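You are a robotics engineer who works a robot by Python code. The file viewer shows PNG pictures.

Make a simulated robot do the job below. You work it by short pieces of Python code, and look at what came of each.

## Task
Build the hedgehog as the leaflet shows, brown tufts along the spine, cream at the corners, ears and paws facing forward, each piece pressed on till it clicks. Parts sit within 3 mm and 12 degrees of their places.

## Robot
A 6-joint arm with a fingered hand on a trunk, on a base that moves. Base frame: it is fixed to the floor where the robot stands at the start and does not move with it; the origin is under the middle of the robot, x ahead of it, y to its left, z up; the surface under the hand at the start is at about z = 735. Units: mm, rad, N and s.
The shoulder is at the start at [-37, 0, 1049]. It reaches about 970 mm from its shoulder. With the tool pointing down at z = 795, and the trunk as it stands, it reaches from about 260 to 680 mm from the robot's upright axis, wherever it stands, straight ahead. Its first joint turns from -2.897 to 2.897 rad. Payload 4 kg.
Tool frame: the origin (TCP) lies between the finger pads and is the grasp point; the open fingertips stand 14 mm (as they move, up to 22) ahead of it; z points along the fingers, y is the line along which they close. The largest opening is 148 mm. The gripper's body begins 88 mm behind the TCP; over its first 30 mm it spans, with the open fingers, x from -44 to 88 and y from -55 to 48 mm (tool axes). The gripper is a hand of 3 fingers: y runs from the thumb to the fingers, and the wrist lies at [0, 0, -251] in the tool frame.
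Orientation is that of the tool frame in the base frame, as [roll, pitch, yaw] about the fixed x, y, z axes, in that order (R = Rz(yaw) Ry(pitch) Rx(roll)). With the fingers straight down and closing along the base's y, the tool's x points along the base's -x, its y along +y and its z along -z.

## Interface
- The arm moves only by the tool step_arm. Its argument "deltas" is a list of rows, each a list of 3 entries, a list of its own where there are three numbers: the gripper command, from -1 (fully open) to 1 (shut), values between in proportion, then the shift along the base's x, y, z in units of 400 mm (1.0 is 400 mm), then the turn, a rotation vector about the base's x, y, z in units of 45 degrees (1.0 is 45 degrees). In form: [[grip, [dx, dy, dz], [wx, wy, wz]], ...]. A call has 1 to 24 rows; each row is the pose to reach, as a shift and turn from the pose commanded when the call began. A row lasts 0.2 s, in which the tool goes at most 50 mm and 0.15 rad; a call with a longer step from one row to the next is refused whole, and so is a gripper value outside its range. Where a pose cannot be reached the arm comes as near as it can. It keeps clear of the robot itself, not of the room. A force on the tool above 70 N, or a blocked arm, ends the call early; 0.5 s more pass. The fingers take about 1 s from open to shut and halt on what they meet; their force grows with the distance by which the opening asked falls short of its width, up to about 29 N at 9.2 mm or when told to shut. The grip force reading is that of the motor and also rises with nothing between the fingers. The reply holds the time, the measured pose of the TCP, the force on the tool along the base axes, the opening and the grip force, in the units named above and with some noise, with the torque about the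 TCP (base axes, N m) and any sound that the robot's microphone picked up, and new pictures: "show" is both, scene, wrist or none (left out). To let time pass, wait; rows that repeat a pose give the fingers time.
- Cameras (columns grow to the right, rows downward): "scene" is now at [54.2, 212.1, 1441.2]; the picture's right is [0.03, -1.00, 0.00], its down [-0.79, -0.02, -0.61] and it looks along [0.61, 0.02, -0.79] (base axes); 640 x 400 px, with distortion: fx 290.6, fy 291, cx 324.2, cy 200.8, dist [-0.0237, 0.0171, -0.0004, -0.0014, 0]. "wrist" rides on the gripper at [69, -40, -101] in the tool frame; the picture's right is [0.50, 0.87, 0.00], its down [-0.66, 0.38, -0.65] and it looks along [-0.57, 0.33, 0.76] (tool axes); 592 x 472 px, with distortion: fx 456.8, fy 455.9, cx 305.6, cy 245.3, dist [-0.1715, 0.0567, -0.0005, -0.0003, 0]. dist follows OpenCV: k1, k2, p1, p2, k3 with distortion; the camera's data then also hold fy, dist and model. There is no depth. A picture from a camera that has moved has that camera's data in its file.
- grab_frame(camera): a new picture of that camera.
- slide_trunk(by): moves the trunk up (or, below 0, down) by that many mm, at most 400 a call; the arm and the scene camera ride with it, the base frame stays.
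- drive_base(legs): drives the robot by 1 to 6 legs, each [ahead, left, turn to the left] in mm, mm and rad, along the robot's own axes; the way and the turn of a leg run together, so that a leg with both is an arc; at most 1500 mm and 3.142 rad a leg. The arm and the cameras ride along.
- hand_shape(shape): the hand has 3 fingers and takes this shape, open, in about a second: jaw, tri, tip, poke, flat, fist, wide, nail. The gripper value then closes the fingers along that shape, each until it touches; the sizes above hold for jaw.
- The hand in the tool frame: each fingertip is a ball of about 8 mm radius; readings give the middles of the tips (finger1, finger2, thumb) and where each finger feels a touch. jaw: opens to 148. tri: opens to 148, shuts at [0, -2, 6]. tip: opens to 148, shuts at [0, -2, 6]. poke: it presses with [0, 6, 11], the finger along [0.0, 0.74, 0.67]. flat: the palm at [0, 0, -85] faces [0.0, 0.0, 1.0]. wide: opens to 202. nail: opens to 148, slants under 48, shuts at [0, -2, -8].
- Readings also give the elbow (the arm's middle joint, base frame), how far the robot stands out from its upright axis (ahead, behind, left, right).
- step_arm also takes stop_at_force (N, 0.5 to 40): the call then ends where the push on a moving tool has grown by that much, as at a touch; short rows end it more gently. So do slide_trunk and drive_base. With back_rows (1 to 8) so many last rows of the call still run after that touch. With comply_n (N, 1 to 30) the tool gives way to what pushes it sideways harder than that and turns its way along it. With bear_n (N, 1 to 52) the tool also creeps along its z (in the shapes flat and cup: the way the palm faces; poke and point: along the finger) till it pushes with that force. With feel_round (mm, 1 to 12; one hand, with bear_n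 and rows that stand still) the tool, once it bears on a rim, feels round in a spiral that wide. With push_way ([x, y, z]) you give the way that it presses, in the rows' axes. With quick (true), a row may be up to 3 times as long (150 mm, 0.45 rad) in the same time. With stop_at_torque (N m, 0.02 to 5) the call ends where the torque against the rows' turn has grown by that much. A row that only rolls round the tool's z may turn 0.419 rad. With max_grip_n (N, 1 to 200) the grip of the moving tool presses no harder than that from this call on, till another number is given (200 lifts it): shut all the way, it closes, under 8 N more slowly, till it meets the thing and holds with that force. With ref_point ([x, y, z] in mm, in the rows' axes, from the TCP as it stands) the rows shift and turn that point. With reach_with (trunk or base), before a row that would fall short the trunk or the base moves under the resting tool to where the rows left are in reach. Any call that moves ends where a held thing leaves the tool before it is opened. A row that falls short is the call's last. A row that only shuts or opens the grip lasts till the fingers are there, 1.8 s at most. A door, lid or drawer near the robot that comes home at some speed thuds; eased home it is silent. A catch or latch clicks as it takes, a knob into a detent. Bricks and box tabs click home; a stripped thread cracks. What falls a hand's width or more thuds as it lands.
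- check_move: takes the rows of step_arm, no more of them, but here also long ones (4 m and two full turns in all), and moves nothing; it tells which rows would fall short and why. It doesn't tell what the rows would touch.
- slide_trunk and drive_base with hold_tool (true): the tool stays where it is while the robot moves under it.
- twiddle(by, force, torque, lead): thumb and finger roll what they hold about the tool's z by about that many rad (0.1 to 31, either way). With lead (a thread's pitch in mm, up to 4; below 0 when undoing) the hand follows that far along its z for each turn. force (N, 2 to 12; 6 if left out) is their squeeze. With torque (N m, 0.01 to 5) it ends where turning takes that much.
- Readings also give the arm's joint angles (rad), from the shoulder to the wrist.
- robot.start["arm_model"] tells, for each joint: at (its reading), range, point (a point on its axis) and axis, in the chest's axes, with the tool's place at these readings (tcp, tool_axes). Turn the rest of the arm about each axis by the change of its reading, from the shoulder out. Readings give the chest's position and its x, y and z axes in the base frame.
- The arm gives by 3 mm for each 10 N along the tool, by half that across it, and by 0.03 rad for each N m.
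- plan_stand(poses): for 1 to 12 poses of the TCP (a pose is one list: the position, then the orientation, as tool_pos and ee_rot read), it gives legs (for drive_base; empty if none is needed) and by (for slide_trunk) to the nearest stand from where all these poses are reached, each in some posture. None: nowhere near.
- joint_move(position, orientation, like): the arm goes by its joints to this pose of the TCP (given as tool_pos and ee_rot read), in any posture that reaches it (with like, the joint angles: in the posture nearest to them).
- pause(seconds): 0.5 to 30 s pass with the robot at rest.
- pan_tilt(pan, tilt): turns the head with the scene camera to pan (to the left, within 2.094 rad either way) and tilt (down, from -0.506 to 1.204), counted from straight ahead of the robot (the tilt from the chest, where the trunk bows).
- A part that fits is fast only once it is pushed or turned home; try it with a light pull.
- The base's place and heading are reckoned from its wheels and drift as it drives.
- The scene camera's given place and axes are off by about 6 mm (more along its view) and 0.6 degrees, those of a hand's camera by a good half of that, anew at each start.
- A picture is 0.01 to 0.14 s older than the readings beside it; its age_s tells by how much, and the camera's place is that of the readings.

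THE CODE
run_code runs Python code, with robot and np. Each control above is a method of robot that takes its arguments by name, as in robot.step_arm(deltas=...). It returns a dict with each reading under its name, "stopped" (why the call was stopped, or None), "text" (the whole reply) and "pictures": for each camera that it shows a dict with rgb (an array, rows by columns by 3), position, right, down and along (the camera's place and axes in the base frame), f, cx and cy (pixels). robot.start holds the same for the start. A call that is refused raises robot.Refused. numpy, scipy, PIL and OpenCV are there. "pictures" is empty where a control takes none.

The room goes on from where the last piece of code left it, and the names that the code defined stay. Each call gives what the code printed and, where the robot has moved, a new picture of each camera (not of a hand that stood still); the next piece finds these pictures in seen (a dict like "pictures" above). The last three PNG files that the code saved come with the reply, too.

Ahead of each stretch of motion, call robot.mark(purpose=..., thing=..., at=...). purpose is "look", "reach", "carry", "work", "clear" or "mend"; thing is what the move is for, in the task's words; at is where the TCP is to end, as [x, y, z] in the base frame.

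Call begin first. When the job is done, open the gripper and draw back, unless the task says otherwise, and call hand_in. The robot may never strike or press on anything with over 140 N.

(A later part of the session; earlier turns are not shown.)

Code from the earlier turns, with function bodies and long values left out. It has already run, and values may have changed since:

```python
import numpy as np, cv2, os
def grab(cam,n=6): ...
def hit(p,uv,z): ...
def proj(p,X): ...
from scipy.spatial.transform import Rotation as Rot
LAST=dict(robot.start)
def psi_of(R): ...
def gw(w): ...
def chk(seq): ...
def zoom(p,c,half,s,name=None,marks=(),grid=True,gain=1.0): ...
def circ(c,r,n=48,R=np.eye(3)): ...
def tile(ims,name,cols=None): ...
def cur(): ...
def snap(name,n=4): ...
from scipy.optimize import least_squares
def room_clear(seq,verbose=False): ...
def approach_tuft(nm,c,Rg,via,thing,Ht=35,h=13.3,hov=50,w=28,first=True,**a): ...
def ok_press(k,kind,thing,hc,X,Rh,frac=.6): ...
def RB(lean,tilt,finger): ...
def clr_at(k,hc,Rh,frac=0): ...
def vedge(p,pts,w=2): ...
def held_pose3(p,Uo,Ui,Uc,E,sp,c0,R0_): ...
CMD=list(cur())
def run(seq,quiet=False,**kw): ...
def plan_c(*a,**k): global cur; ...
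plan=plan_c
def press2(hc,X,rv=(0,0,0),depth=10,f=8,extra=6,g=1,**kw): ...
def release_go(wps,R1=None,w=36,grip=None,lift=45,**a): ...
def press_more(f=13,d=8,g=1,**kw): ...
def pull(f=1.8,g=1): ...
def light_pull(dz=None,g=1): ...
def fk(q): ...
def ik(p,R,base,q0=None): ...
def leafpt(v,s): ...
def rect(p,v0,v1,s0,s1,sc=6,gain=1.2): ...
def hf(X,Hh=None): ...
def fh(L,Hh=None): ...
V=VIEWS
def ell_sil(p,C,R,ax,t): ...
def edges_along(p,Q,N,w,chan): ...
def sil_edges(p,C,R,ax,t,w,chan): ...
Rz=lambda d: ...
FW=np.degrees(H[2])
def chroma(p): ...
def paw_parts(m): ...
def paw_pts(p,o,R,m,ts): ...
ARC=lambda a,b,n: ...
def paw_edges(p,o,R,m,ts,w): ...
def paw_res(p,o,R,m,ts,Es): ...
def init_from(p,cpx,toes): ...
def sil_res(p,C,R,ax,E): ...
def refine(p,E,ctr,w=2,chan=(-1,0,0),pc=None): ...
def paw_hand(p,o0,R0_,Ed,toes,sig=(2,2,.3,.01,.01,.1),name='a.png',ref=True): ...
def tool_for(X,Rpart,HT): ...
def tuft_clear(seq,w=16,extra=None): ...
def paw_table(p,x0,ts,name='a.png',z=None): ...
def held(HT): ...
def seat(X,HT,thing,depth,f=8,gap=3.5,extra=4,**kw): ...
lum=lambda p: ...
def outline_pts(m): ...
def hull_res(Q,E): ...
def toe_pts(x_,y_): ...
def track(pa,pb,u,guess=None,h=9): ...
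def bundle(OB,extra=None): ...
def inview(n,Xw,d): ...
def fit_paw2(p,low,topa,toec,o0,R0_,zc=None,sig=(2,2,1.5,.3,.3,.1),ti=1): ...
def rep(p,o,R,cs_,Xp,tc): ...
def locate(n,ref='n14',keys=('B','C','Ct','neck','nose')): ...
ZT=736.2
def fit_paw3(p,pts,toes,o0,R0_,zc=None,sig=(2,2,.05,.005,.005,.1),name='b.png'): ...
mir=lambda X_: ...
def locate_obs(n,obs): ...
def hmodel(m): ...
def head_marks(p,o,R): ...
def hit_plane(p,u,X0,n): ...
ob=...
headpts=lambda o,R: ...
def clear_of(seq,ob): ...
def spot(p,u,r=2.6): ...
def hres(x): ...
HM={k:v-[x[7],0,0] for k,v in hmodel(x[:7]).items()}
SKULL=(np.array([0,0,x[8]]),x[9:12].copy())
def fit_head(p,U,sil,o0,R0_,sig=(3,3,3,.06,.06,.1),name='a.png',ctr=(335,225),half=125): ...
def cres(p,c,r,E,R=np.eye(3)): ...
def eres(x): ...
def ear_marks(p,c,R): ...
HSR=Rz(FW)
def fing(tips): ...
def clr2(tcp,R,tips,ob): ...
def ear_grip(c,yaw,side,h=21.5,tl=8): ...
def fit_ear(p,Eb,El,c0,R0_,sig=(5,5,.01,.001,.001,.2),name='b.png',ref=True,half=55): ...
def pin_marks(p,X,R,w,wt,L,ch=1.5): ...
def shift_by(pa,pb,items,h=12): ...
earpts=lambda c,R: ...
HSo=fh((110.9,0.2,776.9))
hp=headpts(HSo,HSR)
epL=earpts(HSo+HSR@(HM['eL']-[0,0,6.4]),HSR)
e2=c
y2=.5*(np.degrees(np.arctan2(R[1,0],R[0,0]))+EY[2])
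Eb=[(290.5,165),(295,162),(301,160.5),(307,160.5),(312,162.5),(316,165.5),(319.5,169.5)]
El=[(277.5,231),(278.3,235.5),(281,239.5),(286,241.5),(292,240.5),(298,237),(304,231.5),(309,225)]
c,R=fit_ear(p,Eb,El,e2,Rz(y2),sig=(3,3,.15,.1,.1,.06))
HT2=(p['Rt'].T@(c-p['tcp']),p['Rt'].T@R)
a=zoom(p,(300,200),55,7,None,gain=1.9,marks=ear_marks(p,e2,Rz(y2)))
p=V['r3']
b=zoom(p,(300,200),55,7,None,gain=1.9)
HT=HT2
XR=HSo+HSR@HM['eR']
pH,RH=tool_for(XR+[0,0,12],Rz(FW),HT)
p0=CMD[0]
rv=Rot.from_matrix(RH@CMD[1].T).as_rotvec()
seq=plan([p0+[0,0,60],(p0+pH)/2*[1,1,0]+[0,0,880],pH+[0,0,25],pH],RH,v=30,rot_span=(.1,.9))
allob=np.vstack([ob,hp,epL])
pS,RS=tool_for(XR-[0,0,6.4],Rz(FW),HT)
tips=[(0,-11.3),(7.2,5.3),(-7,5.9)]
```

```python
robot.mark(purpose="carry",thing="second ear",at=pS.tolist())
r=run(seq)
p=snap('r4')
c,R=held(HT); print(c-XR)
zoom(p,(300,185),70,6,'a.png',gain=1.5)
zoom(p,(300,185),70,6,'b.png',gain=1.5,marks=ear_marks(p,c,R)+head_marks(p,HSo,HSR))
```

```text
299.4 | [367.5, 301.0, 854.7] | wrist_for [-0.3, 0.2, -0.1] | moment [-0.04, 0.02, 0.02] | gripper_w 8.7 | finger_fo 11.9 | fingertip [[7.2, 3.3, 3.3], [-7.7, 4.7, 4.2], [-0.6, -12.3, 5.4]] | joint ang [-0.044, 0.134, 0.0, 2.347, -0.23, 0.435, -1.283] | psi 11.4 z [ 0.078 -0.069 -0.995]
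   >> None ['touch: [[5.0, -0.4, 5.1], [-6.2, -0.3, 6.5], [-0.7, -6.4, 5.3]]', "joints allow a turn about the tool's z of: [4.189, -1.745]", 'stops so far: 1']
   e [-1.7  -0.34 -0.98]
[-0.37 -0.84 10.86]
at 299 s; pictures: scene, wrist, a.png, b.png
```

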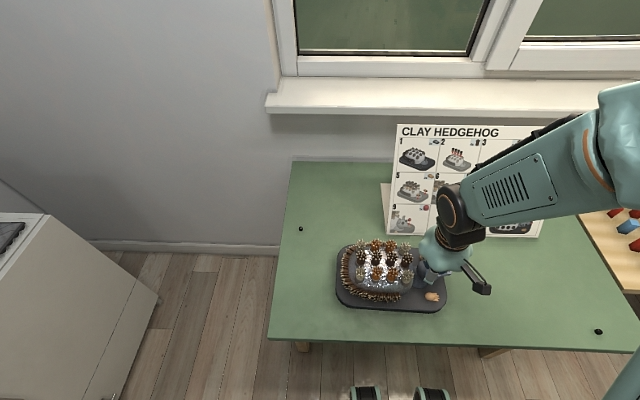

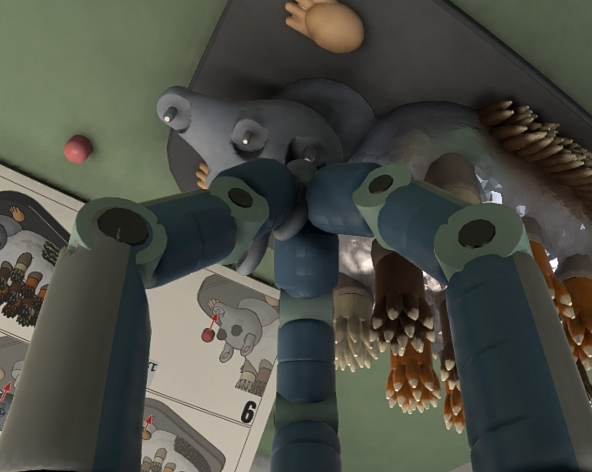

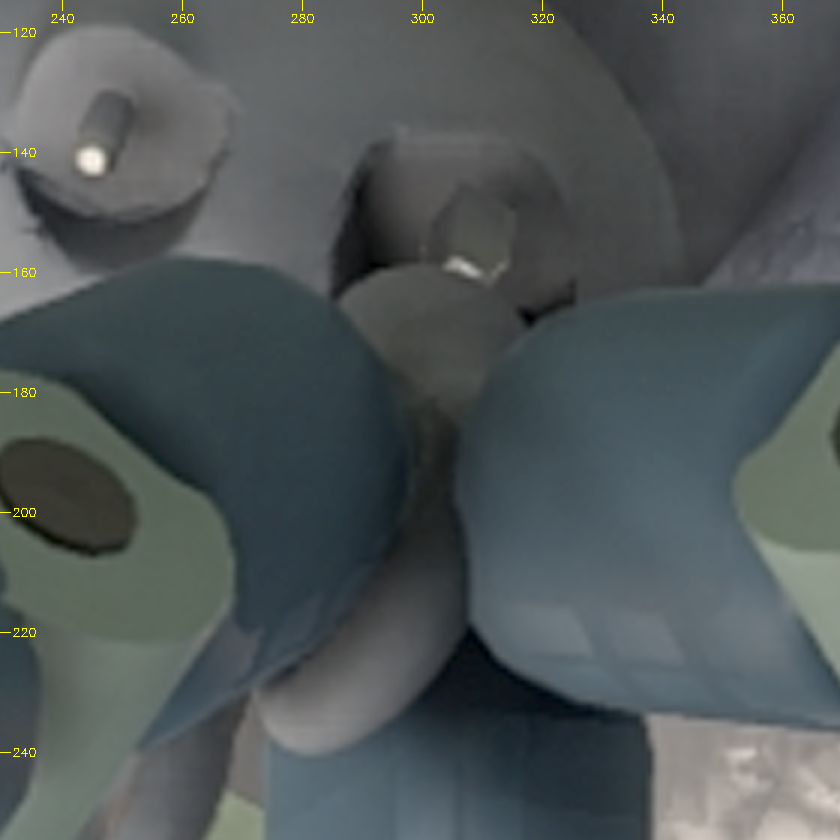

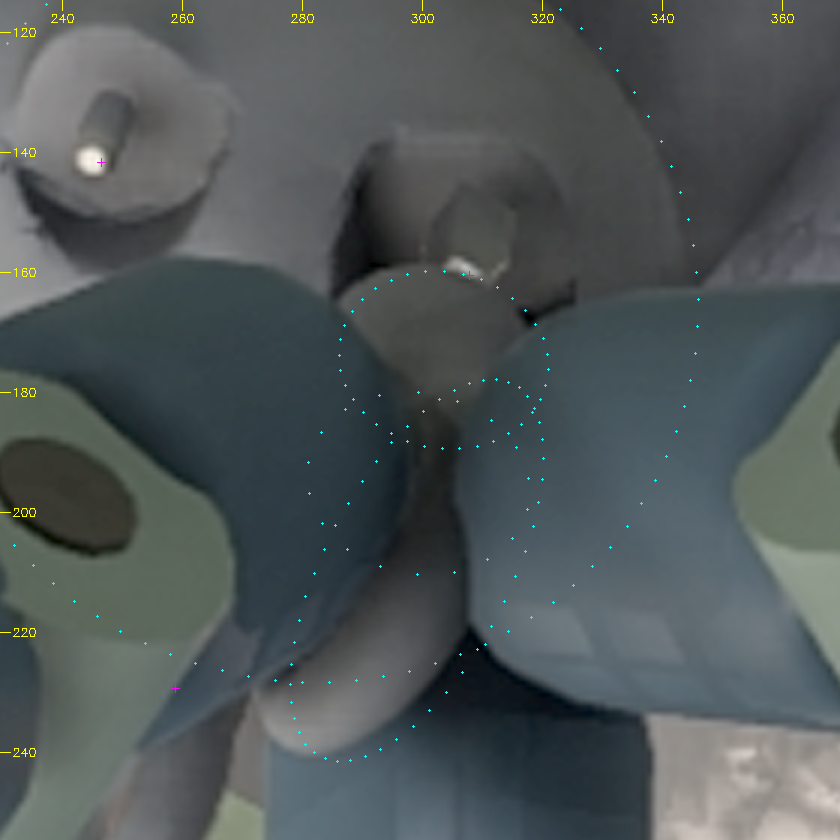

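```python
p=V['r4']
Eb=[(287,163.5),(291,160.7),(296,159),(301,158.6),(305,159.5),(312,163),(315.5,167)]
El=[(272.3,231),(274,236),(277,239),(281.5,240.3),(287,239.2),(293,235.5),(299,230),(304,224)]
c0,R0_=held(HT)
c,R=fit_ear(p,Eb,El,c0,R0_,sig=(2,2,.4,.06,.06,.06),ref=False)
HT=(p['Rt'].T@(c-p['tcp']),p['Rt'].T@R); print(HT)
for u in[(307.3,160.3),(308,160.8)]: print(hit(p,u,XR[2])-XR)
print('eye pin',hit(p,spot(p,(245,141.3)),(HSo+HSR@HM['iR'])[2])-(HSo+HSR@HM['iR']))
u=proj(p,HSo+HSR@HM['n'])[0]; print(u); print('nose pin',hit(p,spot(p,u),(HSo+HSR@HM['n'])[2])-(HSo+HSR@HM['n']))
print('c-XR',c-XR)
Xp=hit(p,(307.3,160.3),XR[2])
zoom(p,(307,157),22,16,'a.png',gain=2,marks=pin_marks(p,Xp,HSR,1.6,.8,6.4,1.0)+[proj(p,circ(Xp-[0,0,6.4],6.4,24))])
```

```text
ear [370.93 296.46 827.99] tool [ 0.48 -2.07 26.85] leaf in tool [-1.22 -3.11  8.26] axis [ 0.026 -0.005  1.   ] yaw -83.6 rms 0.41
(array([ 0.48, -2.07, 26.85]), array([[ 0.09, -0.99, -0.09],
       [-0.99, -0.08, -0.09],
       [ 0.09,  0.1 , -0.99]]))
[ 0.09 -0.15  0.  ]
[0.06 0.16 0.  ]
eye pin [ 0.27 -0.5   0.  ]
[168.39 119.07]
nose pin [ 0.31 -0.65  0.  ]
c-XR [-0.09 -1.78 10.89]
at 299 s; pictures: b.png, a.png
```

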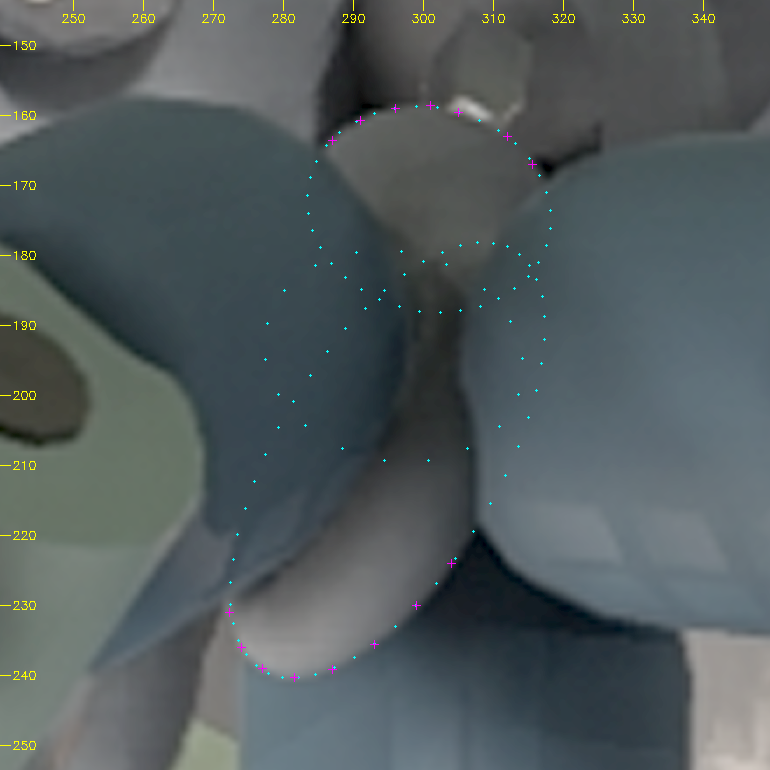

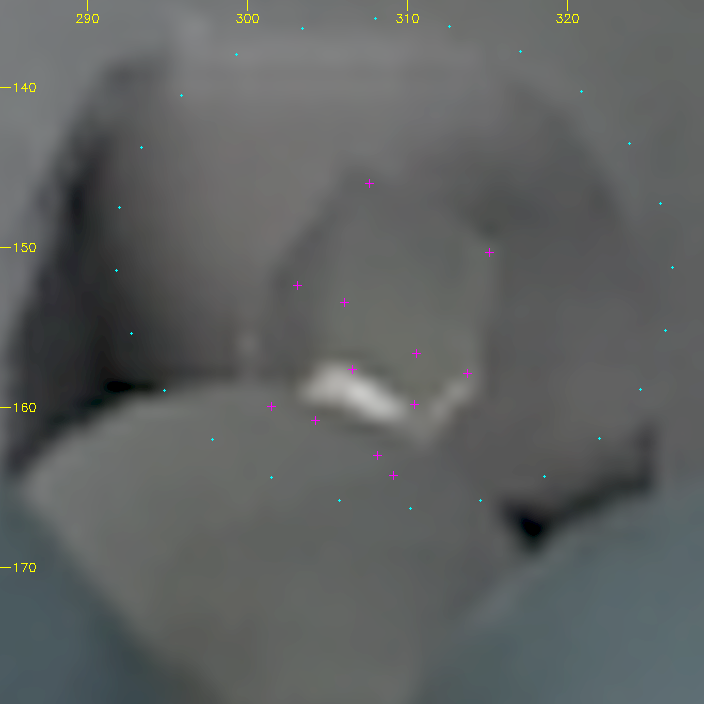

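```python
Xp=XR+[.2,-.4,0]
pT,RT=tool_for(Xp+[0,0,3],Rz(FW+np.radians(0) if abs(FW)<7 else FW-1),HT)
pc,Rc_=cur(); dR=RT@Rc_.T; print(np.degrees(Rot.from_matrix(dR).as_rotvec()),pT-pc)
robot.mark(purpose="carry",thing="second ear",at=(pT-[0,0,9.4]).tolist())
seq=plan([CMD[0]+(pT-pc)],dR@CMD[1],v=4)
r=run(seq)
p=snap('r5')
zi=(HSo+HSR@HM['iR'])[2]; zn=(HSo+HSR@HM['n'])[2]
ds=[]
for k in('iR','n'):
    X=HSo+HSR@HM[k]; d=hit(p,spot(p,proj(p,X+[.3,-.5,0])[0]),X[2])-X; print(k,d); ds.append(d)
c,R=held(HT); print(c-XR,R[:,2])
zoom(p,(300,185),70,6,'b.png',gain=1.5,marks=ear_marks(p,c,R)+head_marks(p,HSo,HSR))
```

```text
[-0.25 -1.5   3.03] [-0.62  1.37 -7.97]
300.5 | [368.8, 303.0, 847.1] | wrist_for [0.6, -0.5, -0.2] | moment [-0.02, -0.01, -0.01] | gripper_w 8.8 | finger_fo 12.5 | fingertip [[7.2, 3.3, 3.3], [-7.7, 4.7, 4.2], [-0.6, -12.3, 5.4]] | joint ang [-0.058, 0.145, 0.0, 2.377, -0.321, 0.368, -1.23] | psi 14.4 z [ 0.115 -0.073 -0.991]
   >> None ['touch: [[5.1, -1.3, 5.4], [-7.0, -1.3, 6.7], [-1.3, -7.1, 5.9]]', "joints allow a turn about the tool's z of: [4.189, -1.745]", 'stops so far: 1']
   e [ 0.21  0.29 -0.61]
iR [0.25 0.33 0.  ]
n [0.33 0.02 0.  ]
[-0.09  0.24  3.28] [-0.01  0.    1.  ]
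at 300 s; pictures: scene, wrist, b.png
```

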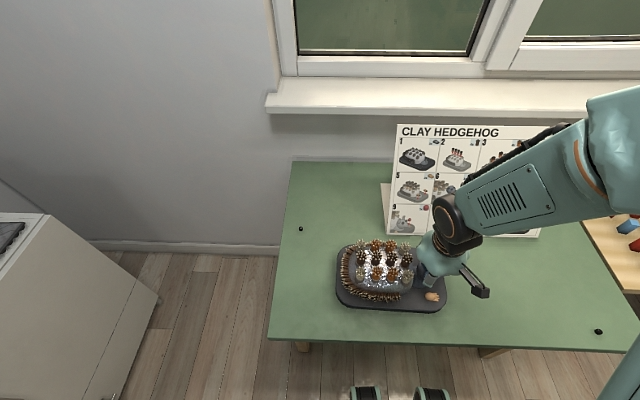

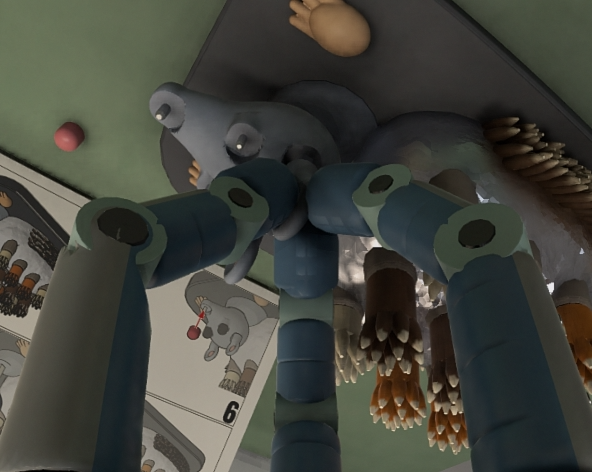

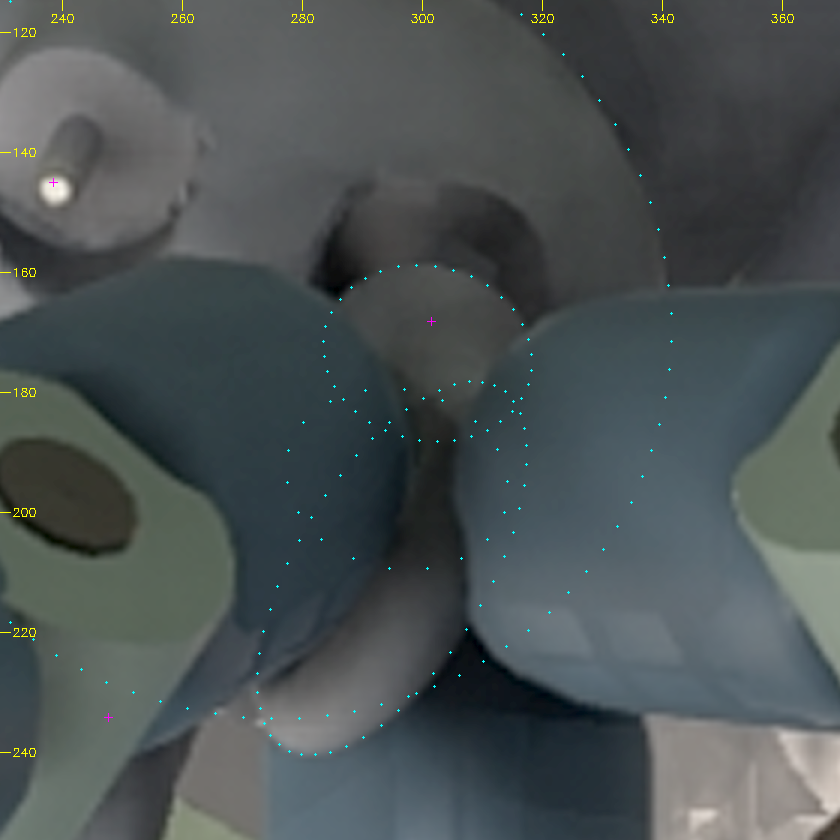

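```python
robot.mark(purpose="work",thing="second ear",at=(CMD[0]-[0,0,10]).tolist())
p0,Ra=CMD[0].copy(),CMD[1].copy()
seq=[(1,p0+[.25,.1,-z],Ra) for z in(2,4.5,7,9.5,12,14.5)]
r=run(seq,stop_at_force=7)
p=snap('r6'); c,R=held(HT); print(c-XR,R[:,2])
zoom(p,(300,185),70,6,'b.png',gain=1.5,marks=ear_marks(p,c,R)+head_marks(p,HSo,HSR))
```

```text
302.3 | [368.2, 302.0, 836.9] | wrist_for [-0.1, -0.3, 2.5] | moment [0.01, 0.03, 0.01] | gripper_w 9.0 | finger_fo 12.3 | fingertip [[7.2, 3.3, 3.3], [-7.7, 4.7, 4.2], [-0.6, -12.3, 5.4]] | joint ang [-0.058, 0.171, 0.0, 2.381, -0.349, 0.34, -1.203] | psi 14.4 z [ 0.115 -0.074 -0.991]
   >> stopped in row 6: the force on the tool changed by as much as was asked; the commanded pose now lies on the row's line, as far along as the tool got ['touch: [[4.6, -1.1, 5.0], [-7.7, -1.3, 7.0], [-1.2, -6.6, 5.4]]', "joints allow a turn about the tool's z of: [4.189, -1.745]", 'heard: snap', 'stops so far: 1', "stopped in row 6: the force on the tool changed by as much as was asked; the commanded pose now lies on the row's line, as far along as the tool got"]
   e [-0.64 -0.81  0.  ]
[-0.29 -0.09 -6.92] [-0.01  0.01  1.  ]
at 302 s; pictures: scene, wrist, b.png
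```

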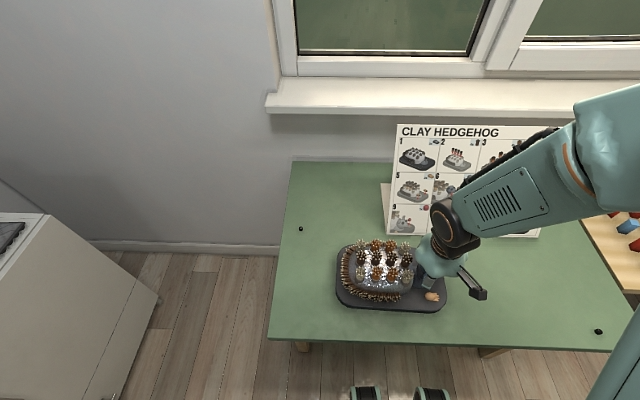

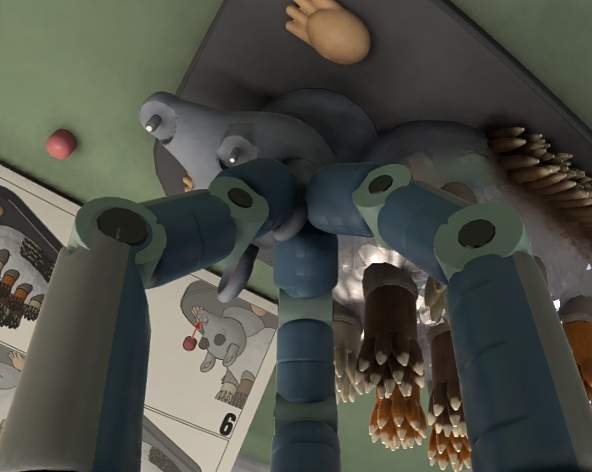

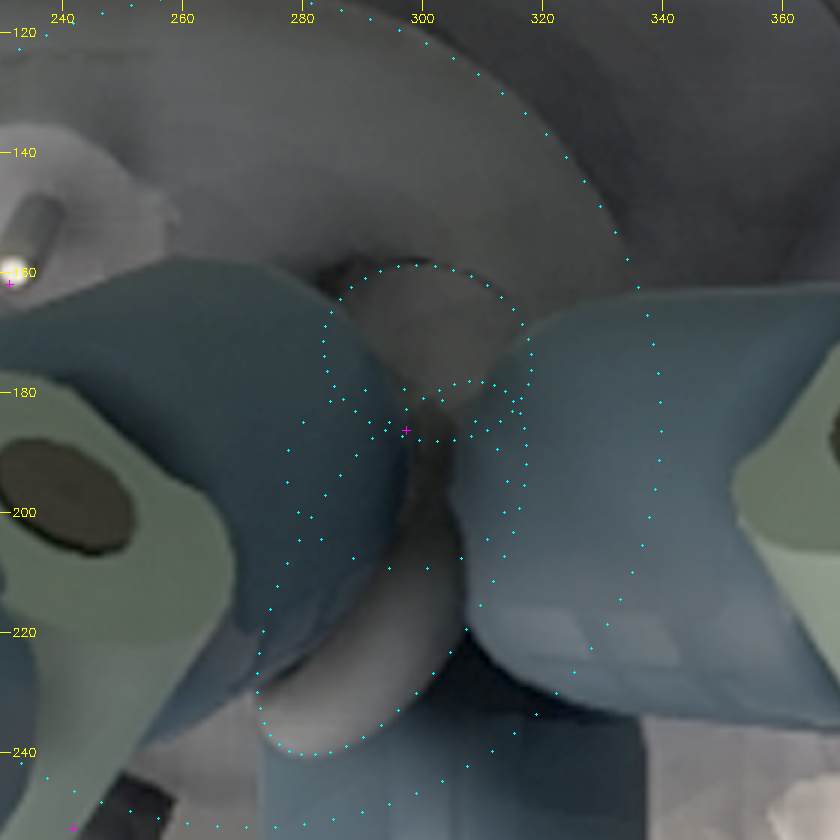

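```python
robot.mark(purpose="work",thing="second ear",at=(CMD[0]+[0,0,1.7]).tolist())
r=light_pull(1.7)
print(r['tool_pos'],r['gripper_width'])
# look at the eyes in earlier pictures
for k in('o1','o2','o3','r1','r2','m1'):
    if k in V:
        print(k,V[k]['position'],proj(V[k],np.array([362,-95,ZT+7]))[0],proj(V[k],np.array([455,633,ZT+7]))[0])
s=grab('scene',6); V['sc_e']=s
a=zoom(s,(598,331),14,24,None,gain=1.3); b=zoom(s,(301,229),14,24,None,gain=1.3)
tile([a,b],'a.png')
```

```text
pull 1.7 mm: mean force [-0.32, 0.22, -1.96] [0.05, 0.01, -0.01] []
[368.2, 302.0, 837.3] 8.9
o1 [341.1   -4.22 896.08] [152.18 125.17] [-409391.82  243805.53]
o2 [342.04 -12.35 853.96] [122.87 167.68] [-105639.65   55667.46]
o3 [341.72 -10.99 853.31] [119.93 171.55] [-105431.62   55343.07]
r1 [372.68 180.89 907.73] [449.82 377.95] [1059.22 3648.25]
r2 [376.17 178.76 866.87] [465.03 432.82] [ 668.63 1640.01]
m1 [ 518.89  208.52 1018.43] [206.99 338.73] [3.06e+08 2.14e+09]
at 304 s; pictures: scene, wrist, a.png
```

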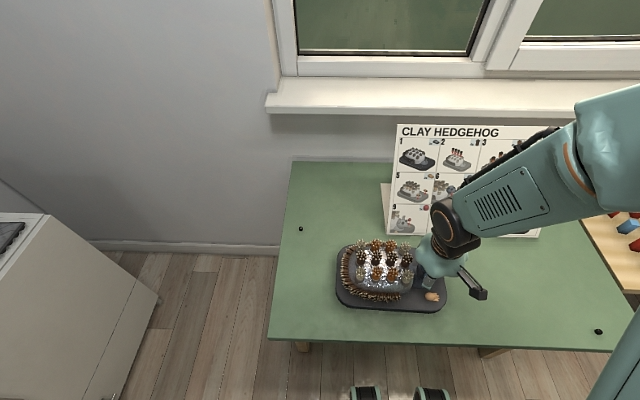

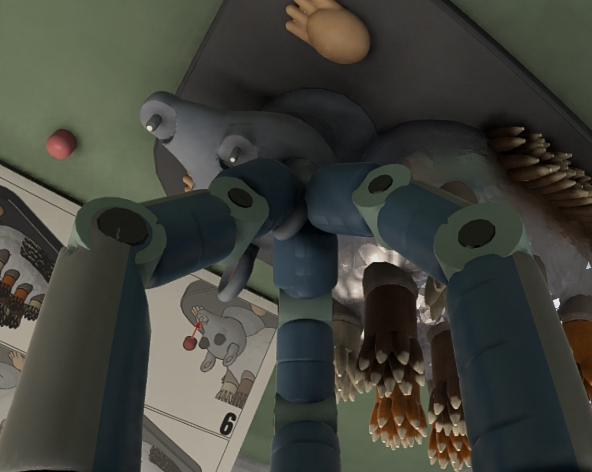

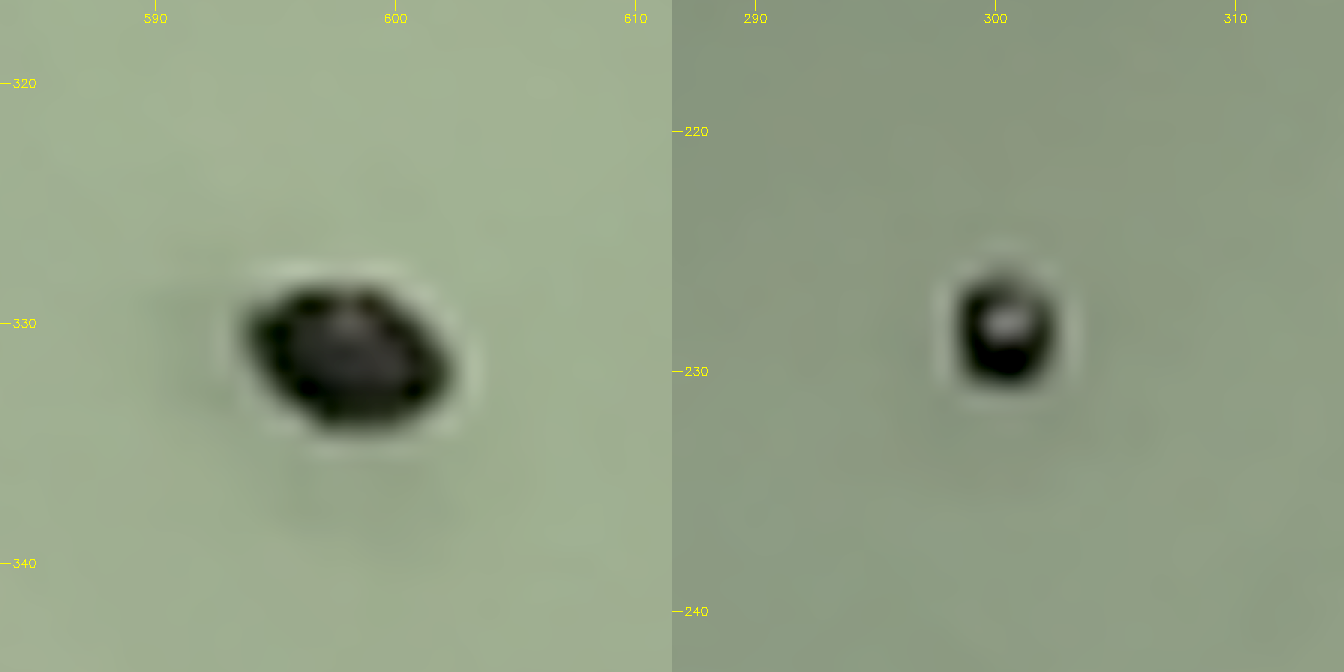

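```python
ims=[]
for k in('o1','o2','o3','r1','r2','m1'):
    u=proj(V[k],np.array([362,-95,ZT+7]))[0]
    ims.append(zoom(V[k],u,30,8,None,gain=2.0))
tile(ims,'a.png',3)
ims=[]
for k in('r4','r5','r6'):
    u=proj(V[k],np.array([495.3,218.2,ZT+7]))[0]
    ims.append(zoom(V[k],u,26,10,None,gain=1.5))
tile(ims,'b.png',3)
```

```text
at 304 s; pictures: a.png, b.png
```

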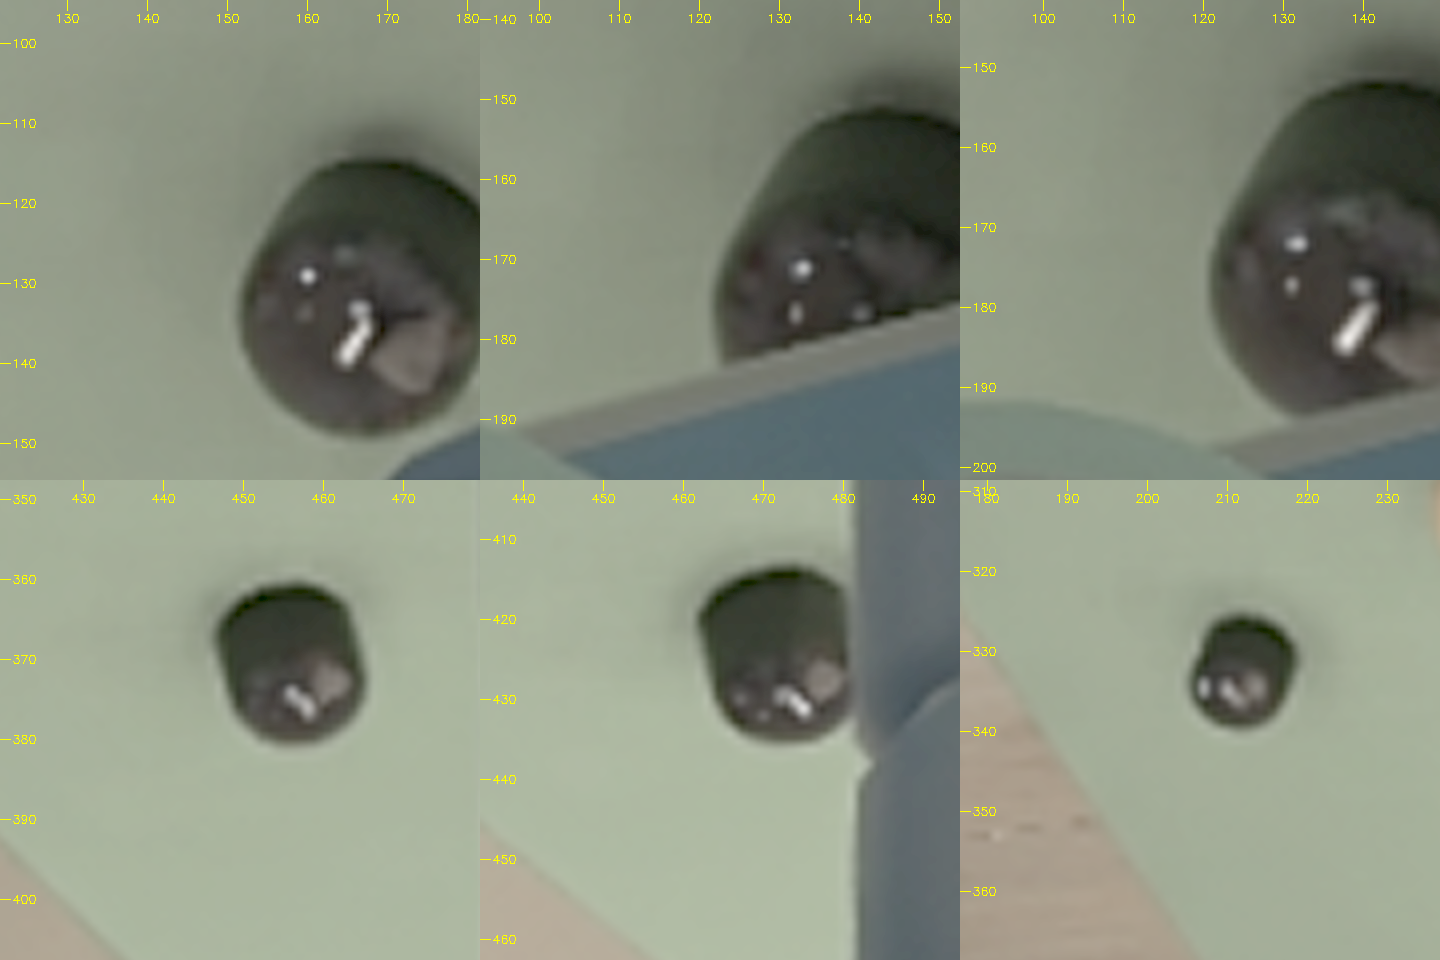

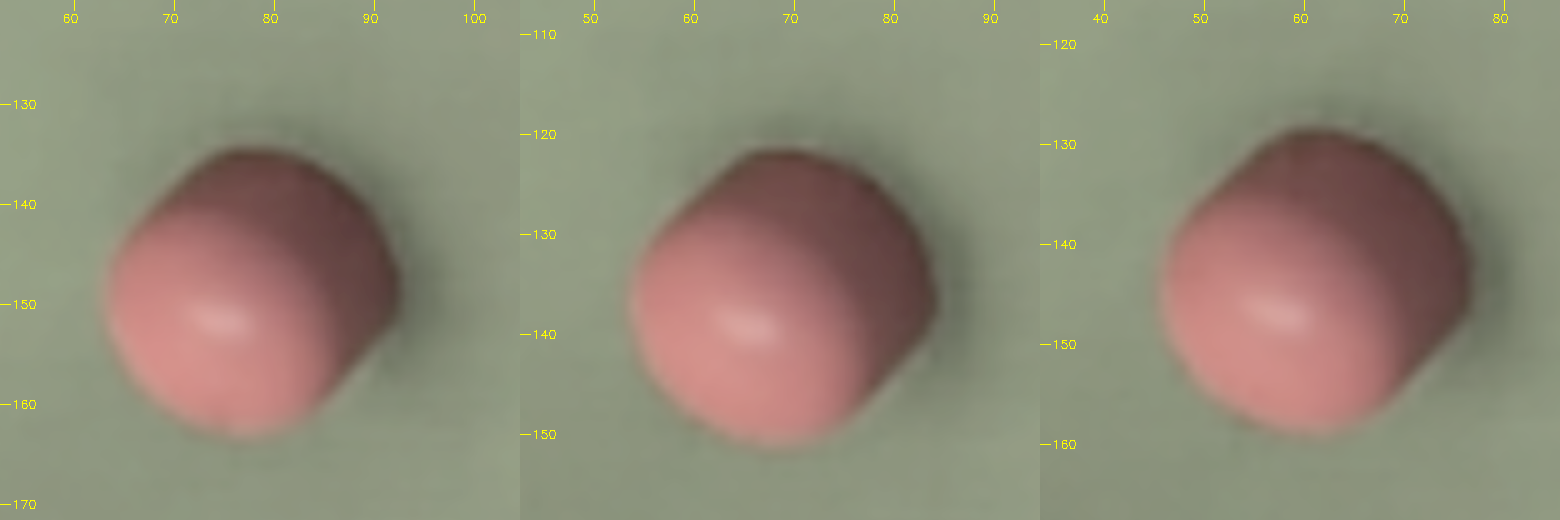

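```python
from scipy.spatial import ConvexHull
from scipy.ndimage import map_coordinates,gaussian_filter
def bead_pts(c,R,S,n=60):
    r,h,d=S; t=np.linspace(0,2*np.pi,n,endpoint=False); e=np.c_[np.cos(t),np.sin(t),0*t]
    P=[e*r]+[e*r*np.cos(b)+[0,0,h+d*np.sin(b)] for b in np.linspace(0,1.5,12)]
    return c+np.vstack(P)@R.T
def hull_res(p,P,E):
    H=ConvexHull(proj(p,P)).equations; return (np.array(E)@H[:,:2].T+H[:,2]).max(1)
def hull_marks(p,P):
    q=proj(p,P); return q[ConvexHull(q).vertices]
def outline(p,u0,rmin,rmax,kind='dark',n=48,angs=None):
    im=gaussian_filter(p['rgb'].astype(float),(.5,.5,0)); 
    g=im[...,1] if kind=='dark' else (im[...,1]-im[...,0])/(im.sum(2)+1)*300
    E=[]
    for a in (np.linspace(0,2*np.pi,n,endpoint=False) if angs is None else np.radians(angs)):
        s=np.arange(rmin,rmax,.1); e=np.array([np.cos(a),np.sin(a)]); G=np.array(u0)+s[:,None]*e
        v=map_coordinates(g,[G[:,1],G[:,0]],order=3,mode='nearest'); E.append(G[np.gradient(v).argmax()])
    return np.array(E)
EO={'o1':outline(V['o1'],(168,131),12,23),'r1':outline(V['r1'],(456,371),6,14),'m1':outline(V['m1'],(212,332.5),4,10)}
def res(x): return np.r_[np.concatenate([hull_res(V[k],bead_pts(np.r_[x[3+2*i:5+2*i],ZT],np.eye(3),x[:3]),EO[k]) for i,k in enumerate(EO)])]
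x0=np.r_[6,9,5]
for k in EO: x0=np.r_[x0,hit(V[k],EO[k].mean(0),ZT+7)[:2]]
o=least_squares(res,x0,loss='soft_l1',f_scale=.3); print(o.x,np.std(o.fun)); EYE=o.x[:3]; xe=o.x
ims=[zoom(V[k],EO[k].mean(0),26,10,None,gain=1.8,marks=[hull_marks(V[k],bead_pts(np.r_[o.x[3+2*i:5+2*i],ZT],np.eye(3),EYE))]+[[e] for e in EO[k][::3]]) for i,k in enumerate(EO)]
tile(ims,'a.png')
NO={k:outline(V[k],u,10,20,'pink') for k,u in(('r4',(78,149)),('r5',(69,136)),('r6',(61.5,143.5)))}
def res(x): return np.r_[np.concatenate([hull_res(V[k],bead_pts(np.r_[x[3+2*i:5+2*i],ZT],np.eye(3),x[:3]),NO[k]) for i,k in enumerate(NO)])]
x0=np.r_[6,9,5]
for k in NO: x0=np.r_[x0,hit(V[k],NO[k].mean(0),ZT+7)[:2]]
o=least_squares(res,x0,loss='soft_l1',f_scale=.3); print(o.x,np.std(o.fun)); NOSE=o.x[:3]; xn=o.x
ims=[zoom(V[k],NO[k].mean(0),26,10,None,gain=1.5,marks=[hull_marks(V[k],bead_pts(np.r_[o.x[3+2*i:5+2*i],ZT],np.eye(3),NOSE))]+[[e] for e in NO[k][::3]]) for i,k in enumerate(NO)]
tile(ims,'b.png')
```

```text
[  5.77   5.8    5.01 368.4  -94.5  367.26 -92.69 367.22 -89.72] 0.25945001938126516
[  7.09   7.7    5.51 499.97 218.13 500.18 218.68 498.52 218.5 ] 0.14232485398303216
at 304 s; pictures: a.png, b.png
```

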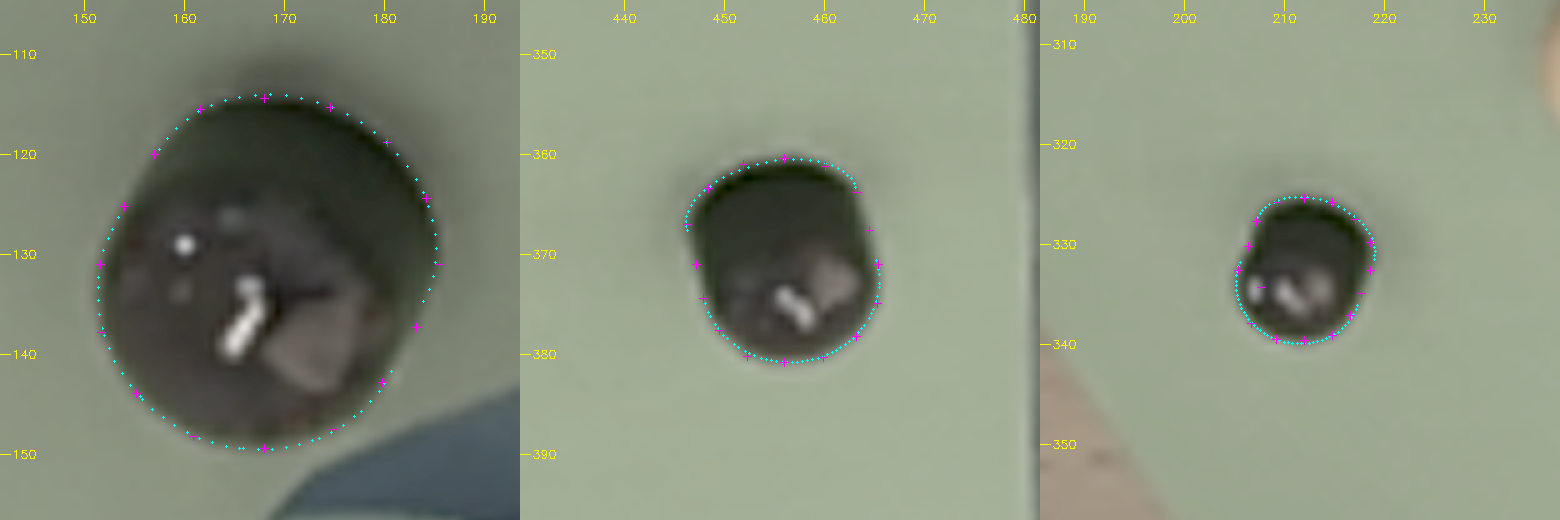

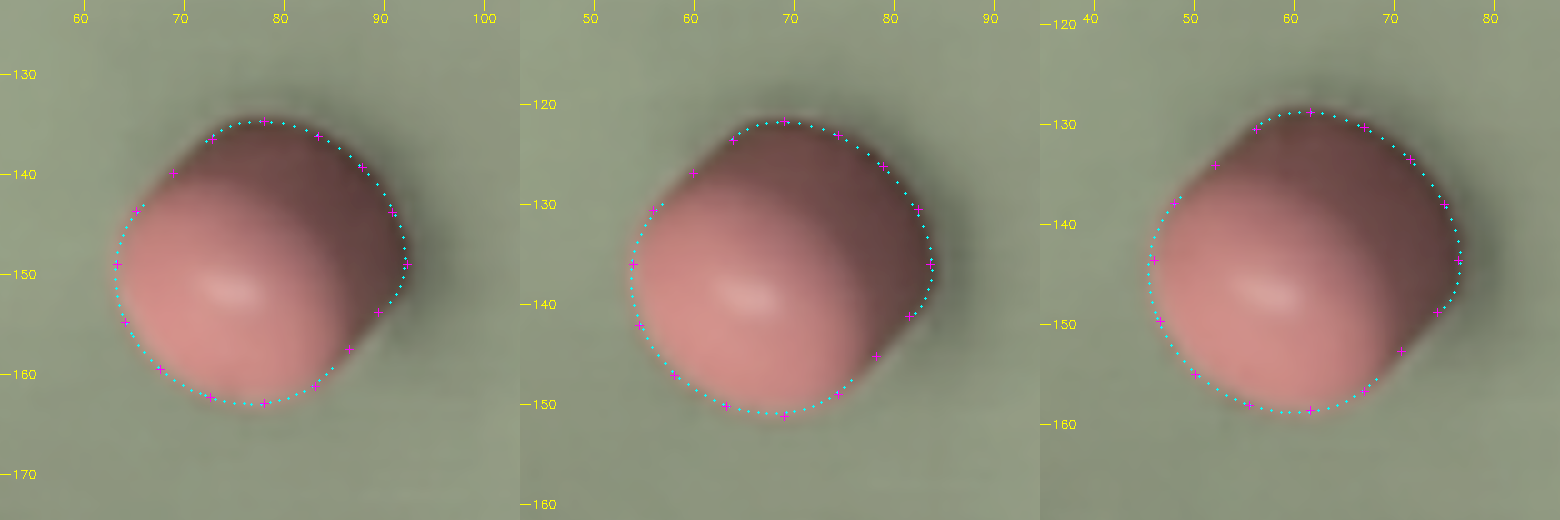

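```python
p=V['r2']; print(p['tips'])
mk=[]
for t in p['tips']:
    C=p['tcp']+p['Rt']@t; mk+= [proj(p,ell_sil(p,C,np.eye(3),(8,8,8),ARC(0,360,50))),proj(p,C)]
zoom(p,(305,225),130,4,'a.png',gain=1.5,marks=mk)
print(SKULL, hp.shape)
print([k for k in V])
```

```text
[[ 17.4   9.7   6.3]
 [-18.2  10.4   6.1]
 [  0.1 -21.6   5.8]]
(array([ 0.  ,  0.  , 20.28]), array([26.74, 26.19, 25.6 ])) (222, 3)
['a1', 'a2', 'a3', 'a4', 'a5', 'a6', 'a7', 'a8', 'b1', 'b2', 'b3', 'b4', 'b5', 'c0', 'c1', 'c2', 'c3', 'c4', 'd1', 'd2', 'd3', 'd4', 'e1', 'e2', 'e3', 'e4', 'f1', 'f2', 'f3', 'f4', 'g1', 'g2', 'g3', 'h1', 'h2', 'h3', 'i1', 'i2', 'i3', 'i4', 'j1', 'j2', 'j3', 'j4', 'j5', 'k1', 'k2', 'k3', 'k4', 'k5', 'k6', 'k7', 'k8', 'k9', 'k10', 'k11', 'k12', 'm1', 'S4', 'm2', 'm3', 'm4', 'm5', 'm6', 'm7', 'm8', 'S5', 'n1', 'n2', 'n3', 'n4', 'n5', 'n6', 'n7', 'n8', 'n9', 'n10', 'n11', 'n12', 'n13', 'n14', 'n15', 'n16', 'n17', 'n18', 'o1', 'o2', 'o3', 'o4', 'o5', 'o6', 'o7', 'p1', 'p2', 'p3', 'p4', 'p5', 'q1', 'q2', 'q3', 'q4', 'q5', 'q6', 'q7', 'r1', 'r2', 'r3', 'r4', 'r5', 'r6', 'sc_e']
at 304 s; pictures: a.png
```

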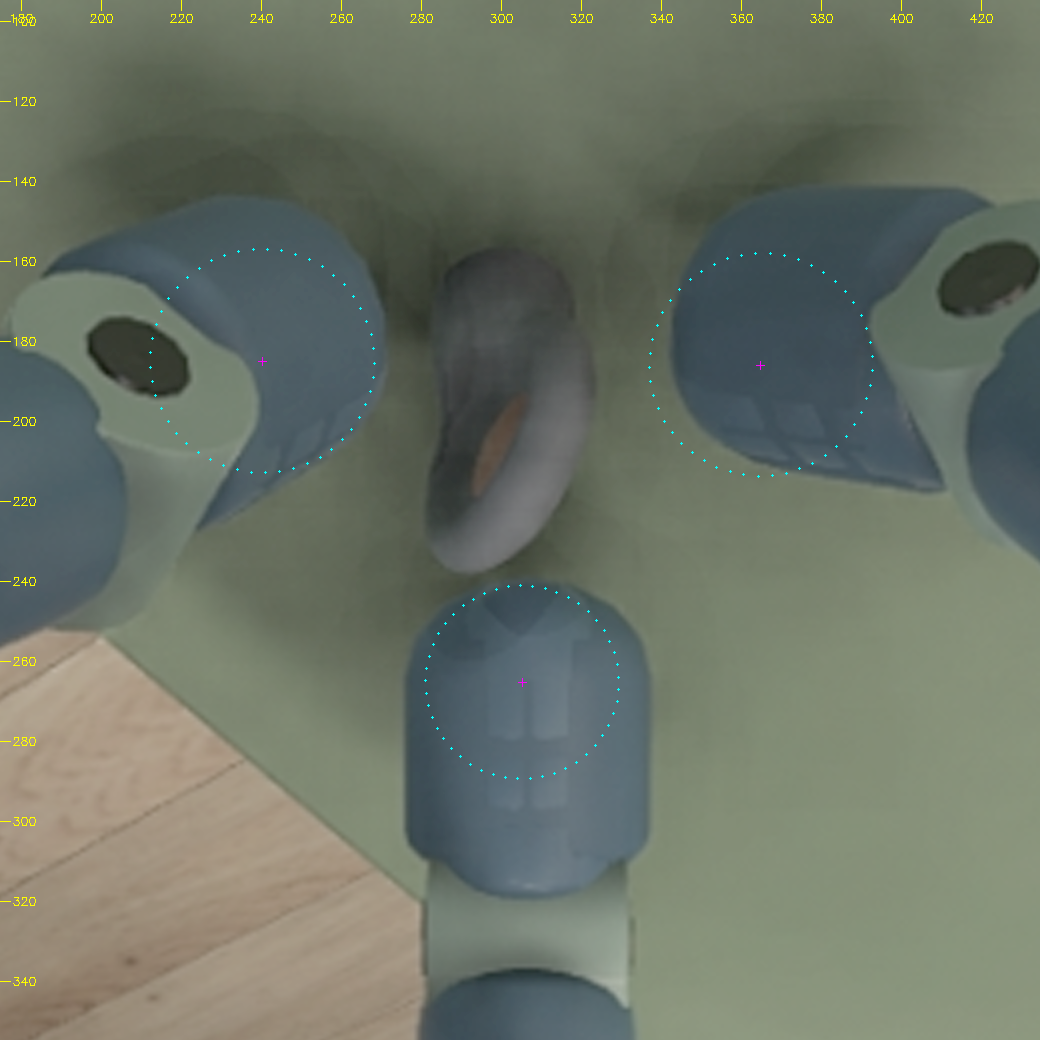

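```python
ims=[]
Xi=HSo+HSR@HM['iR']
for k in('r4','r5'):
    p=V[k]; u=spot(p,proj(p,Xi+[.3,0,0])[0]); Xv=hit(p,u,Xi[2])
    ims.append(zoom(p,u+[4,-3],32,12,None,gain=1.7,marks=[proj(p,circ(Xv-[0,0,5.5],6.3,36)),proj(p,circ(Xv-[0,0,5.5],1.5,12)),proj(p,Xv)]))
tile(ims,'a.png')
ims=[]
for k in('q3','q4','q5','q6','q7','p5'):
    ims.append(cv2.resize(V[k]['rgb'],None,fx=.9,fy=.9))
tile(ims,'b.png',3)
```

```text
at 304 s; pictures: a.png, b.png
```

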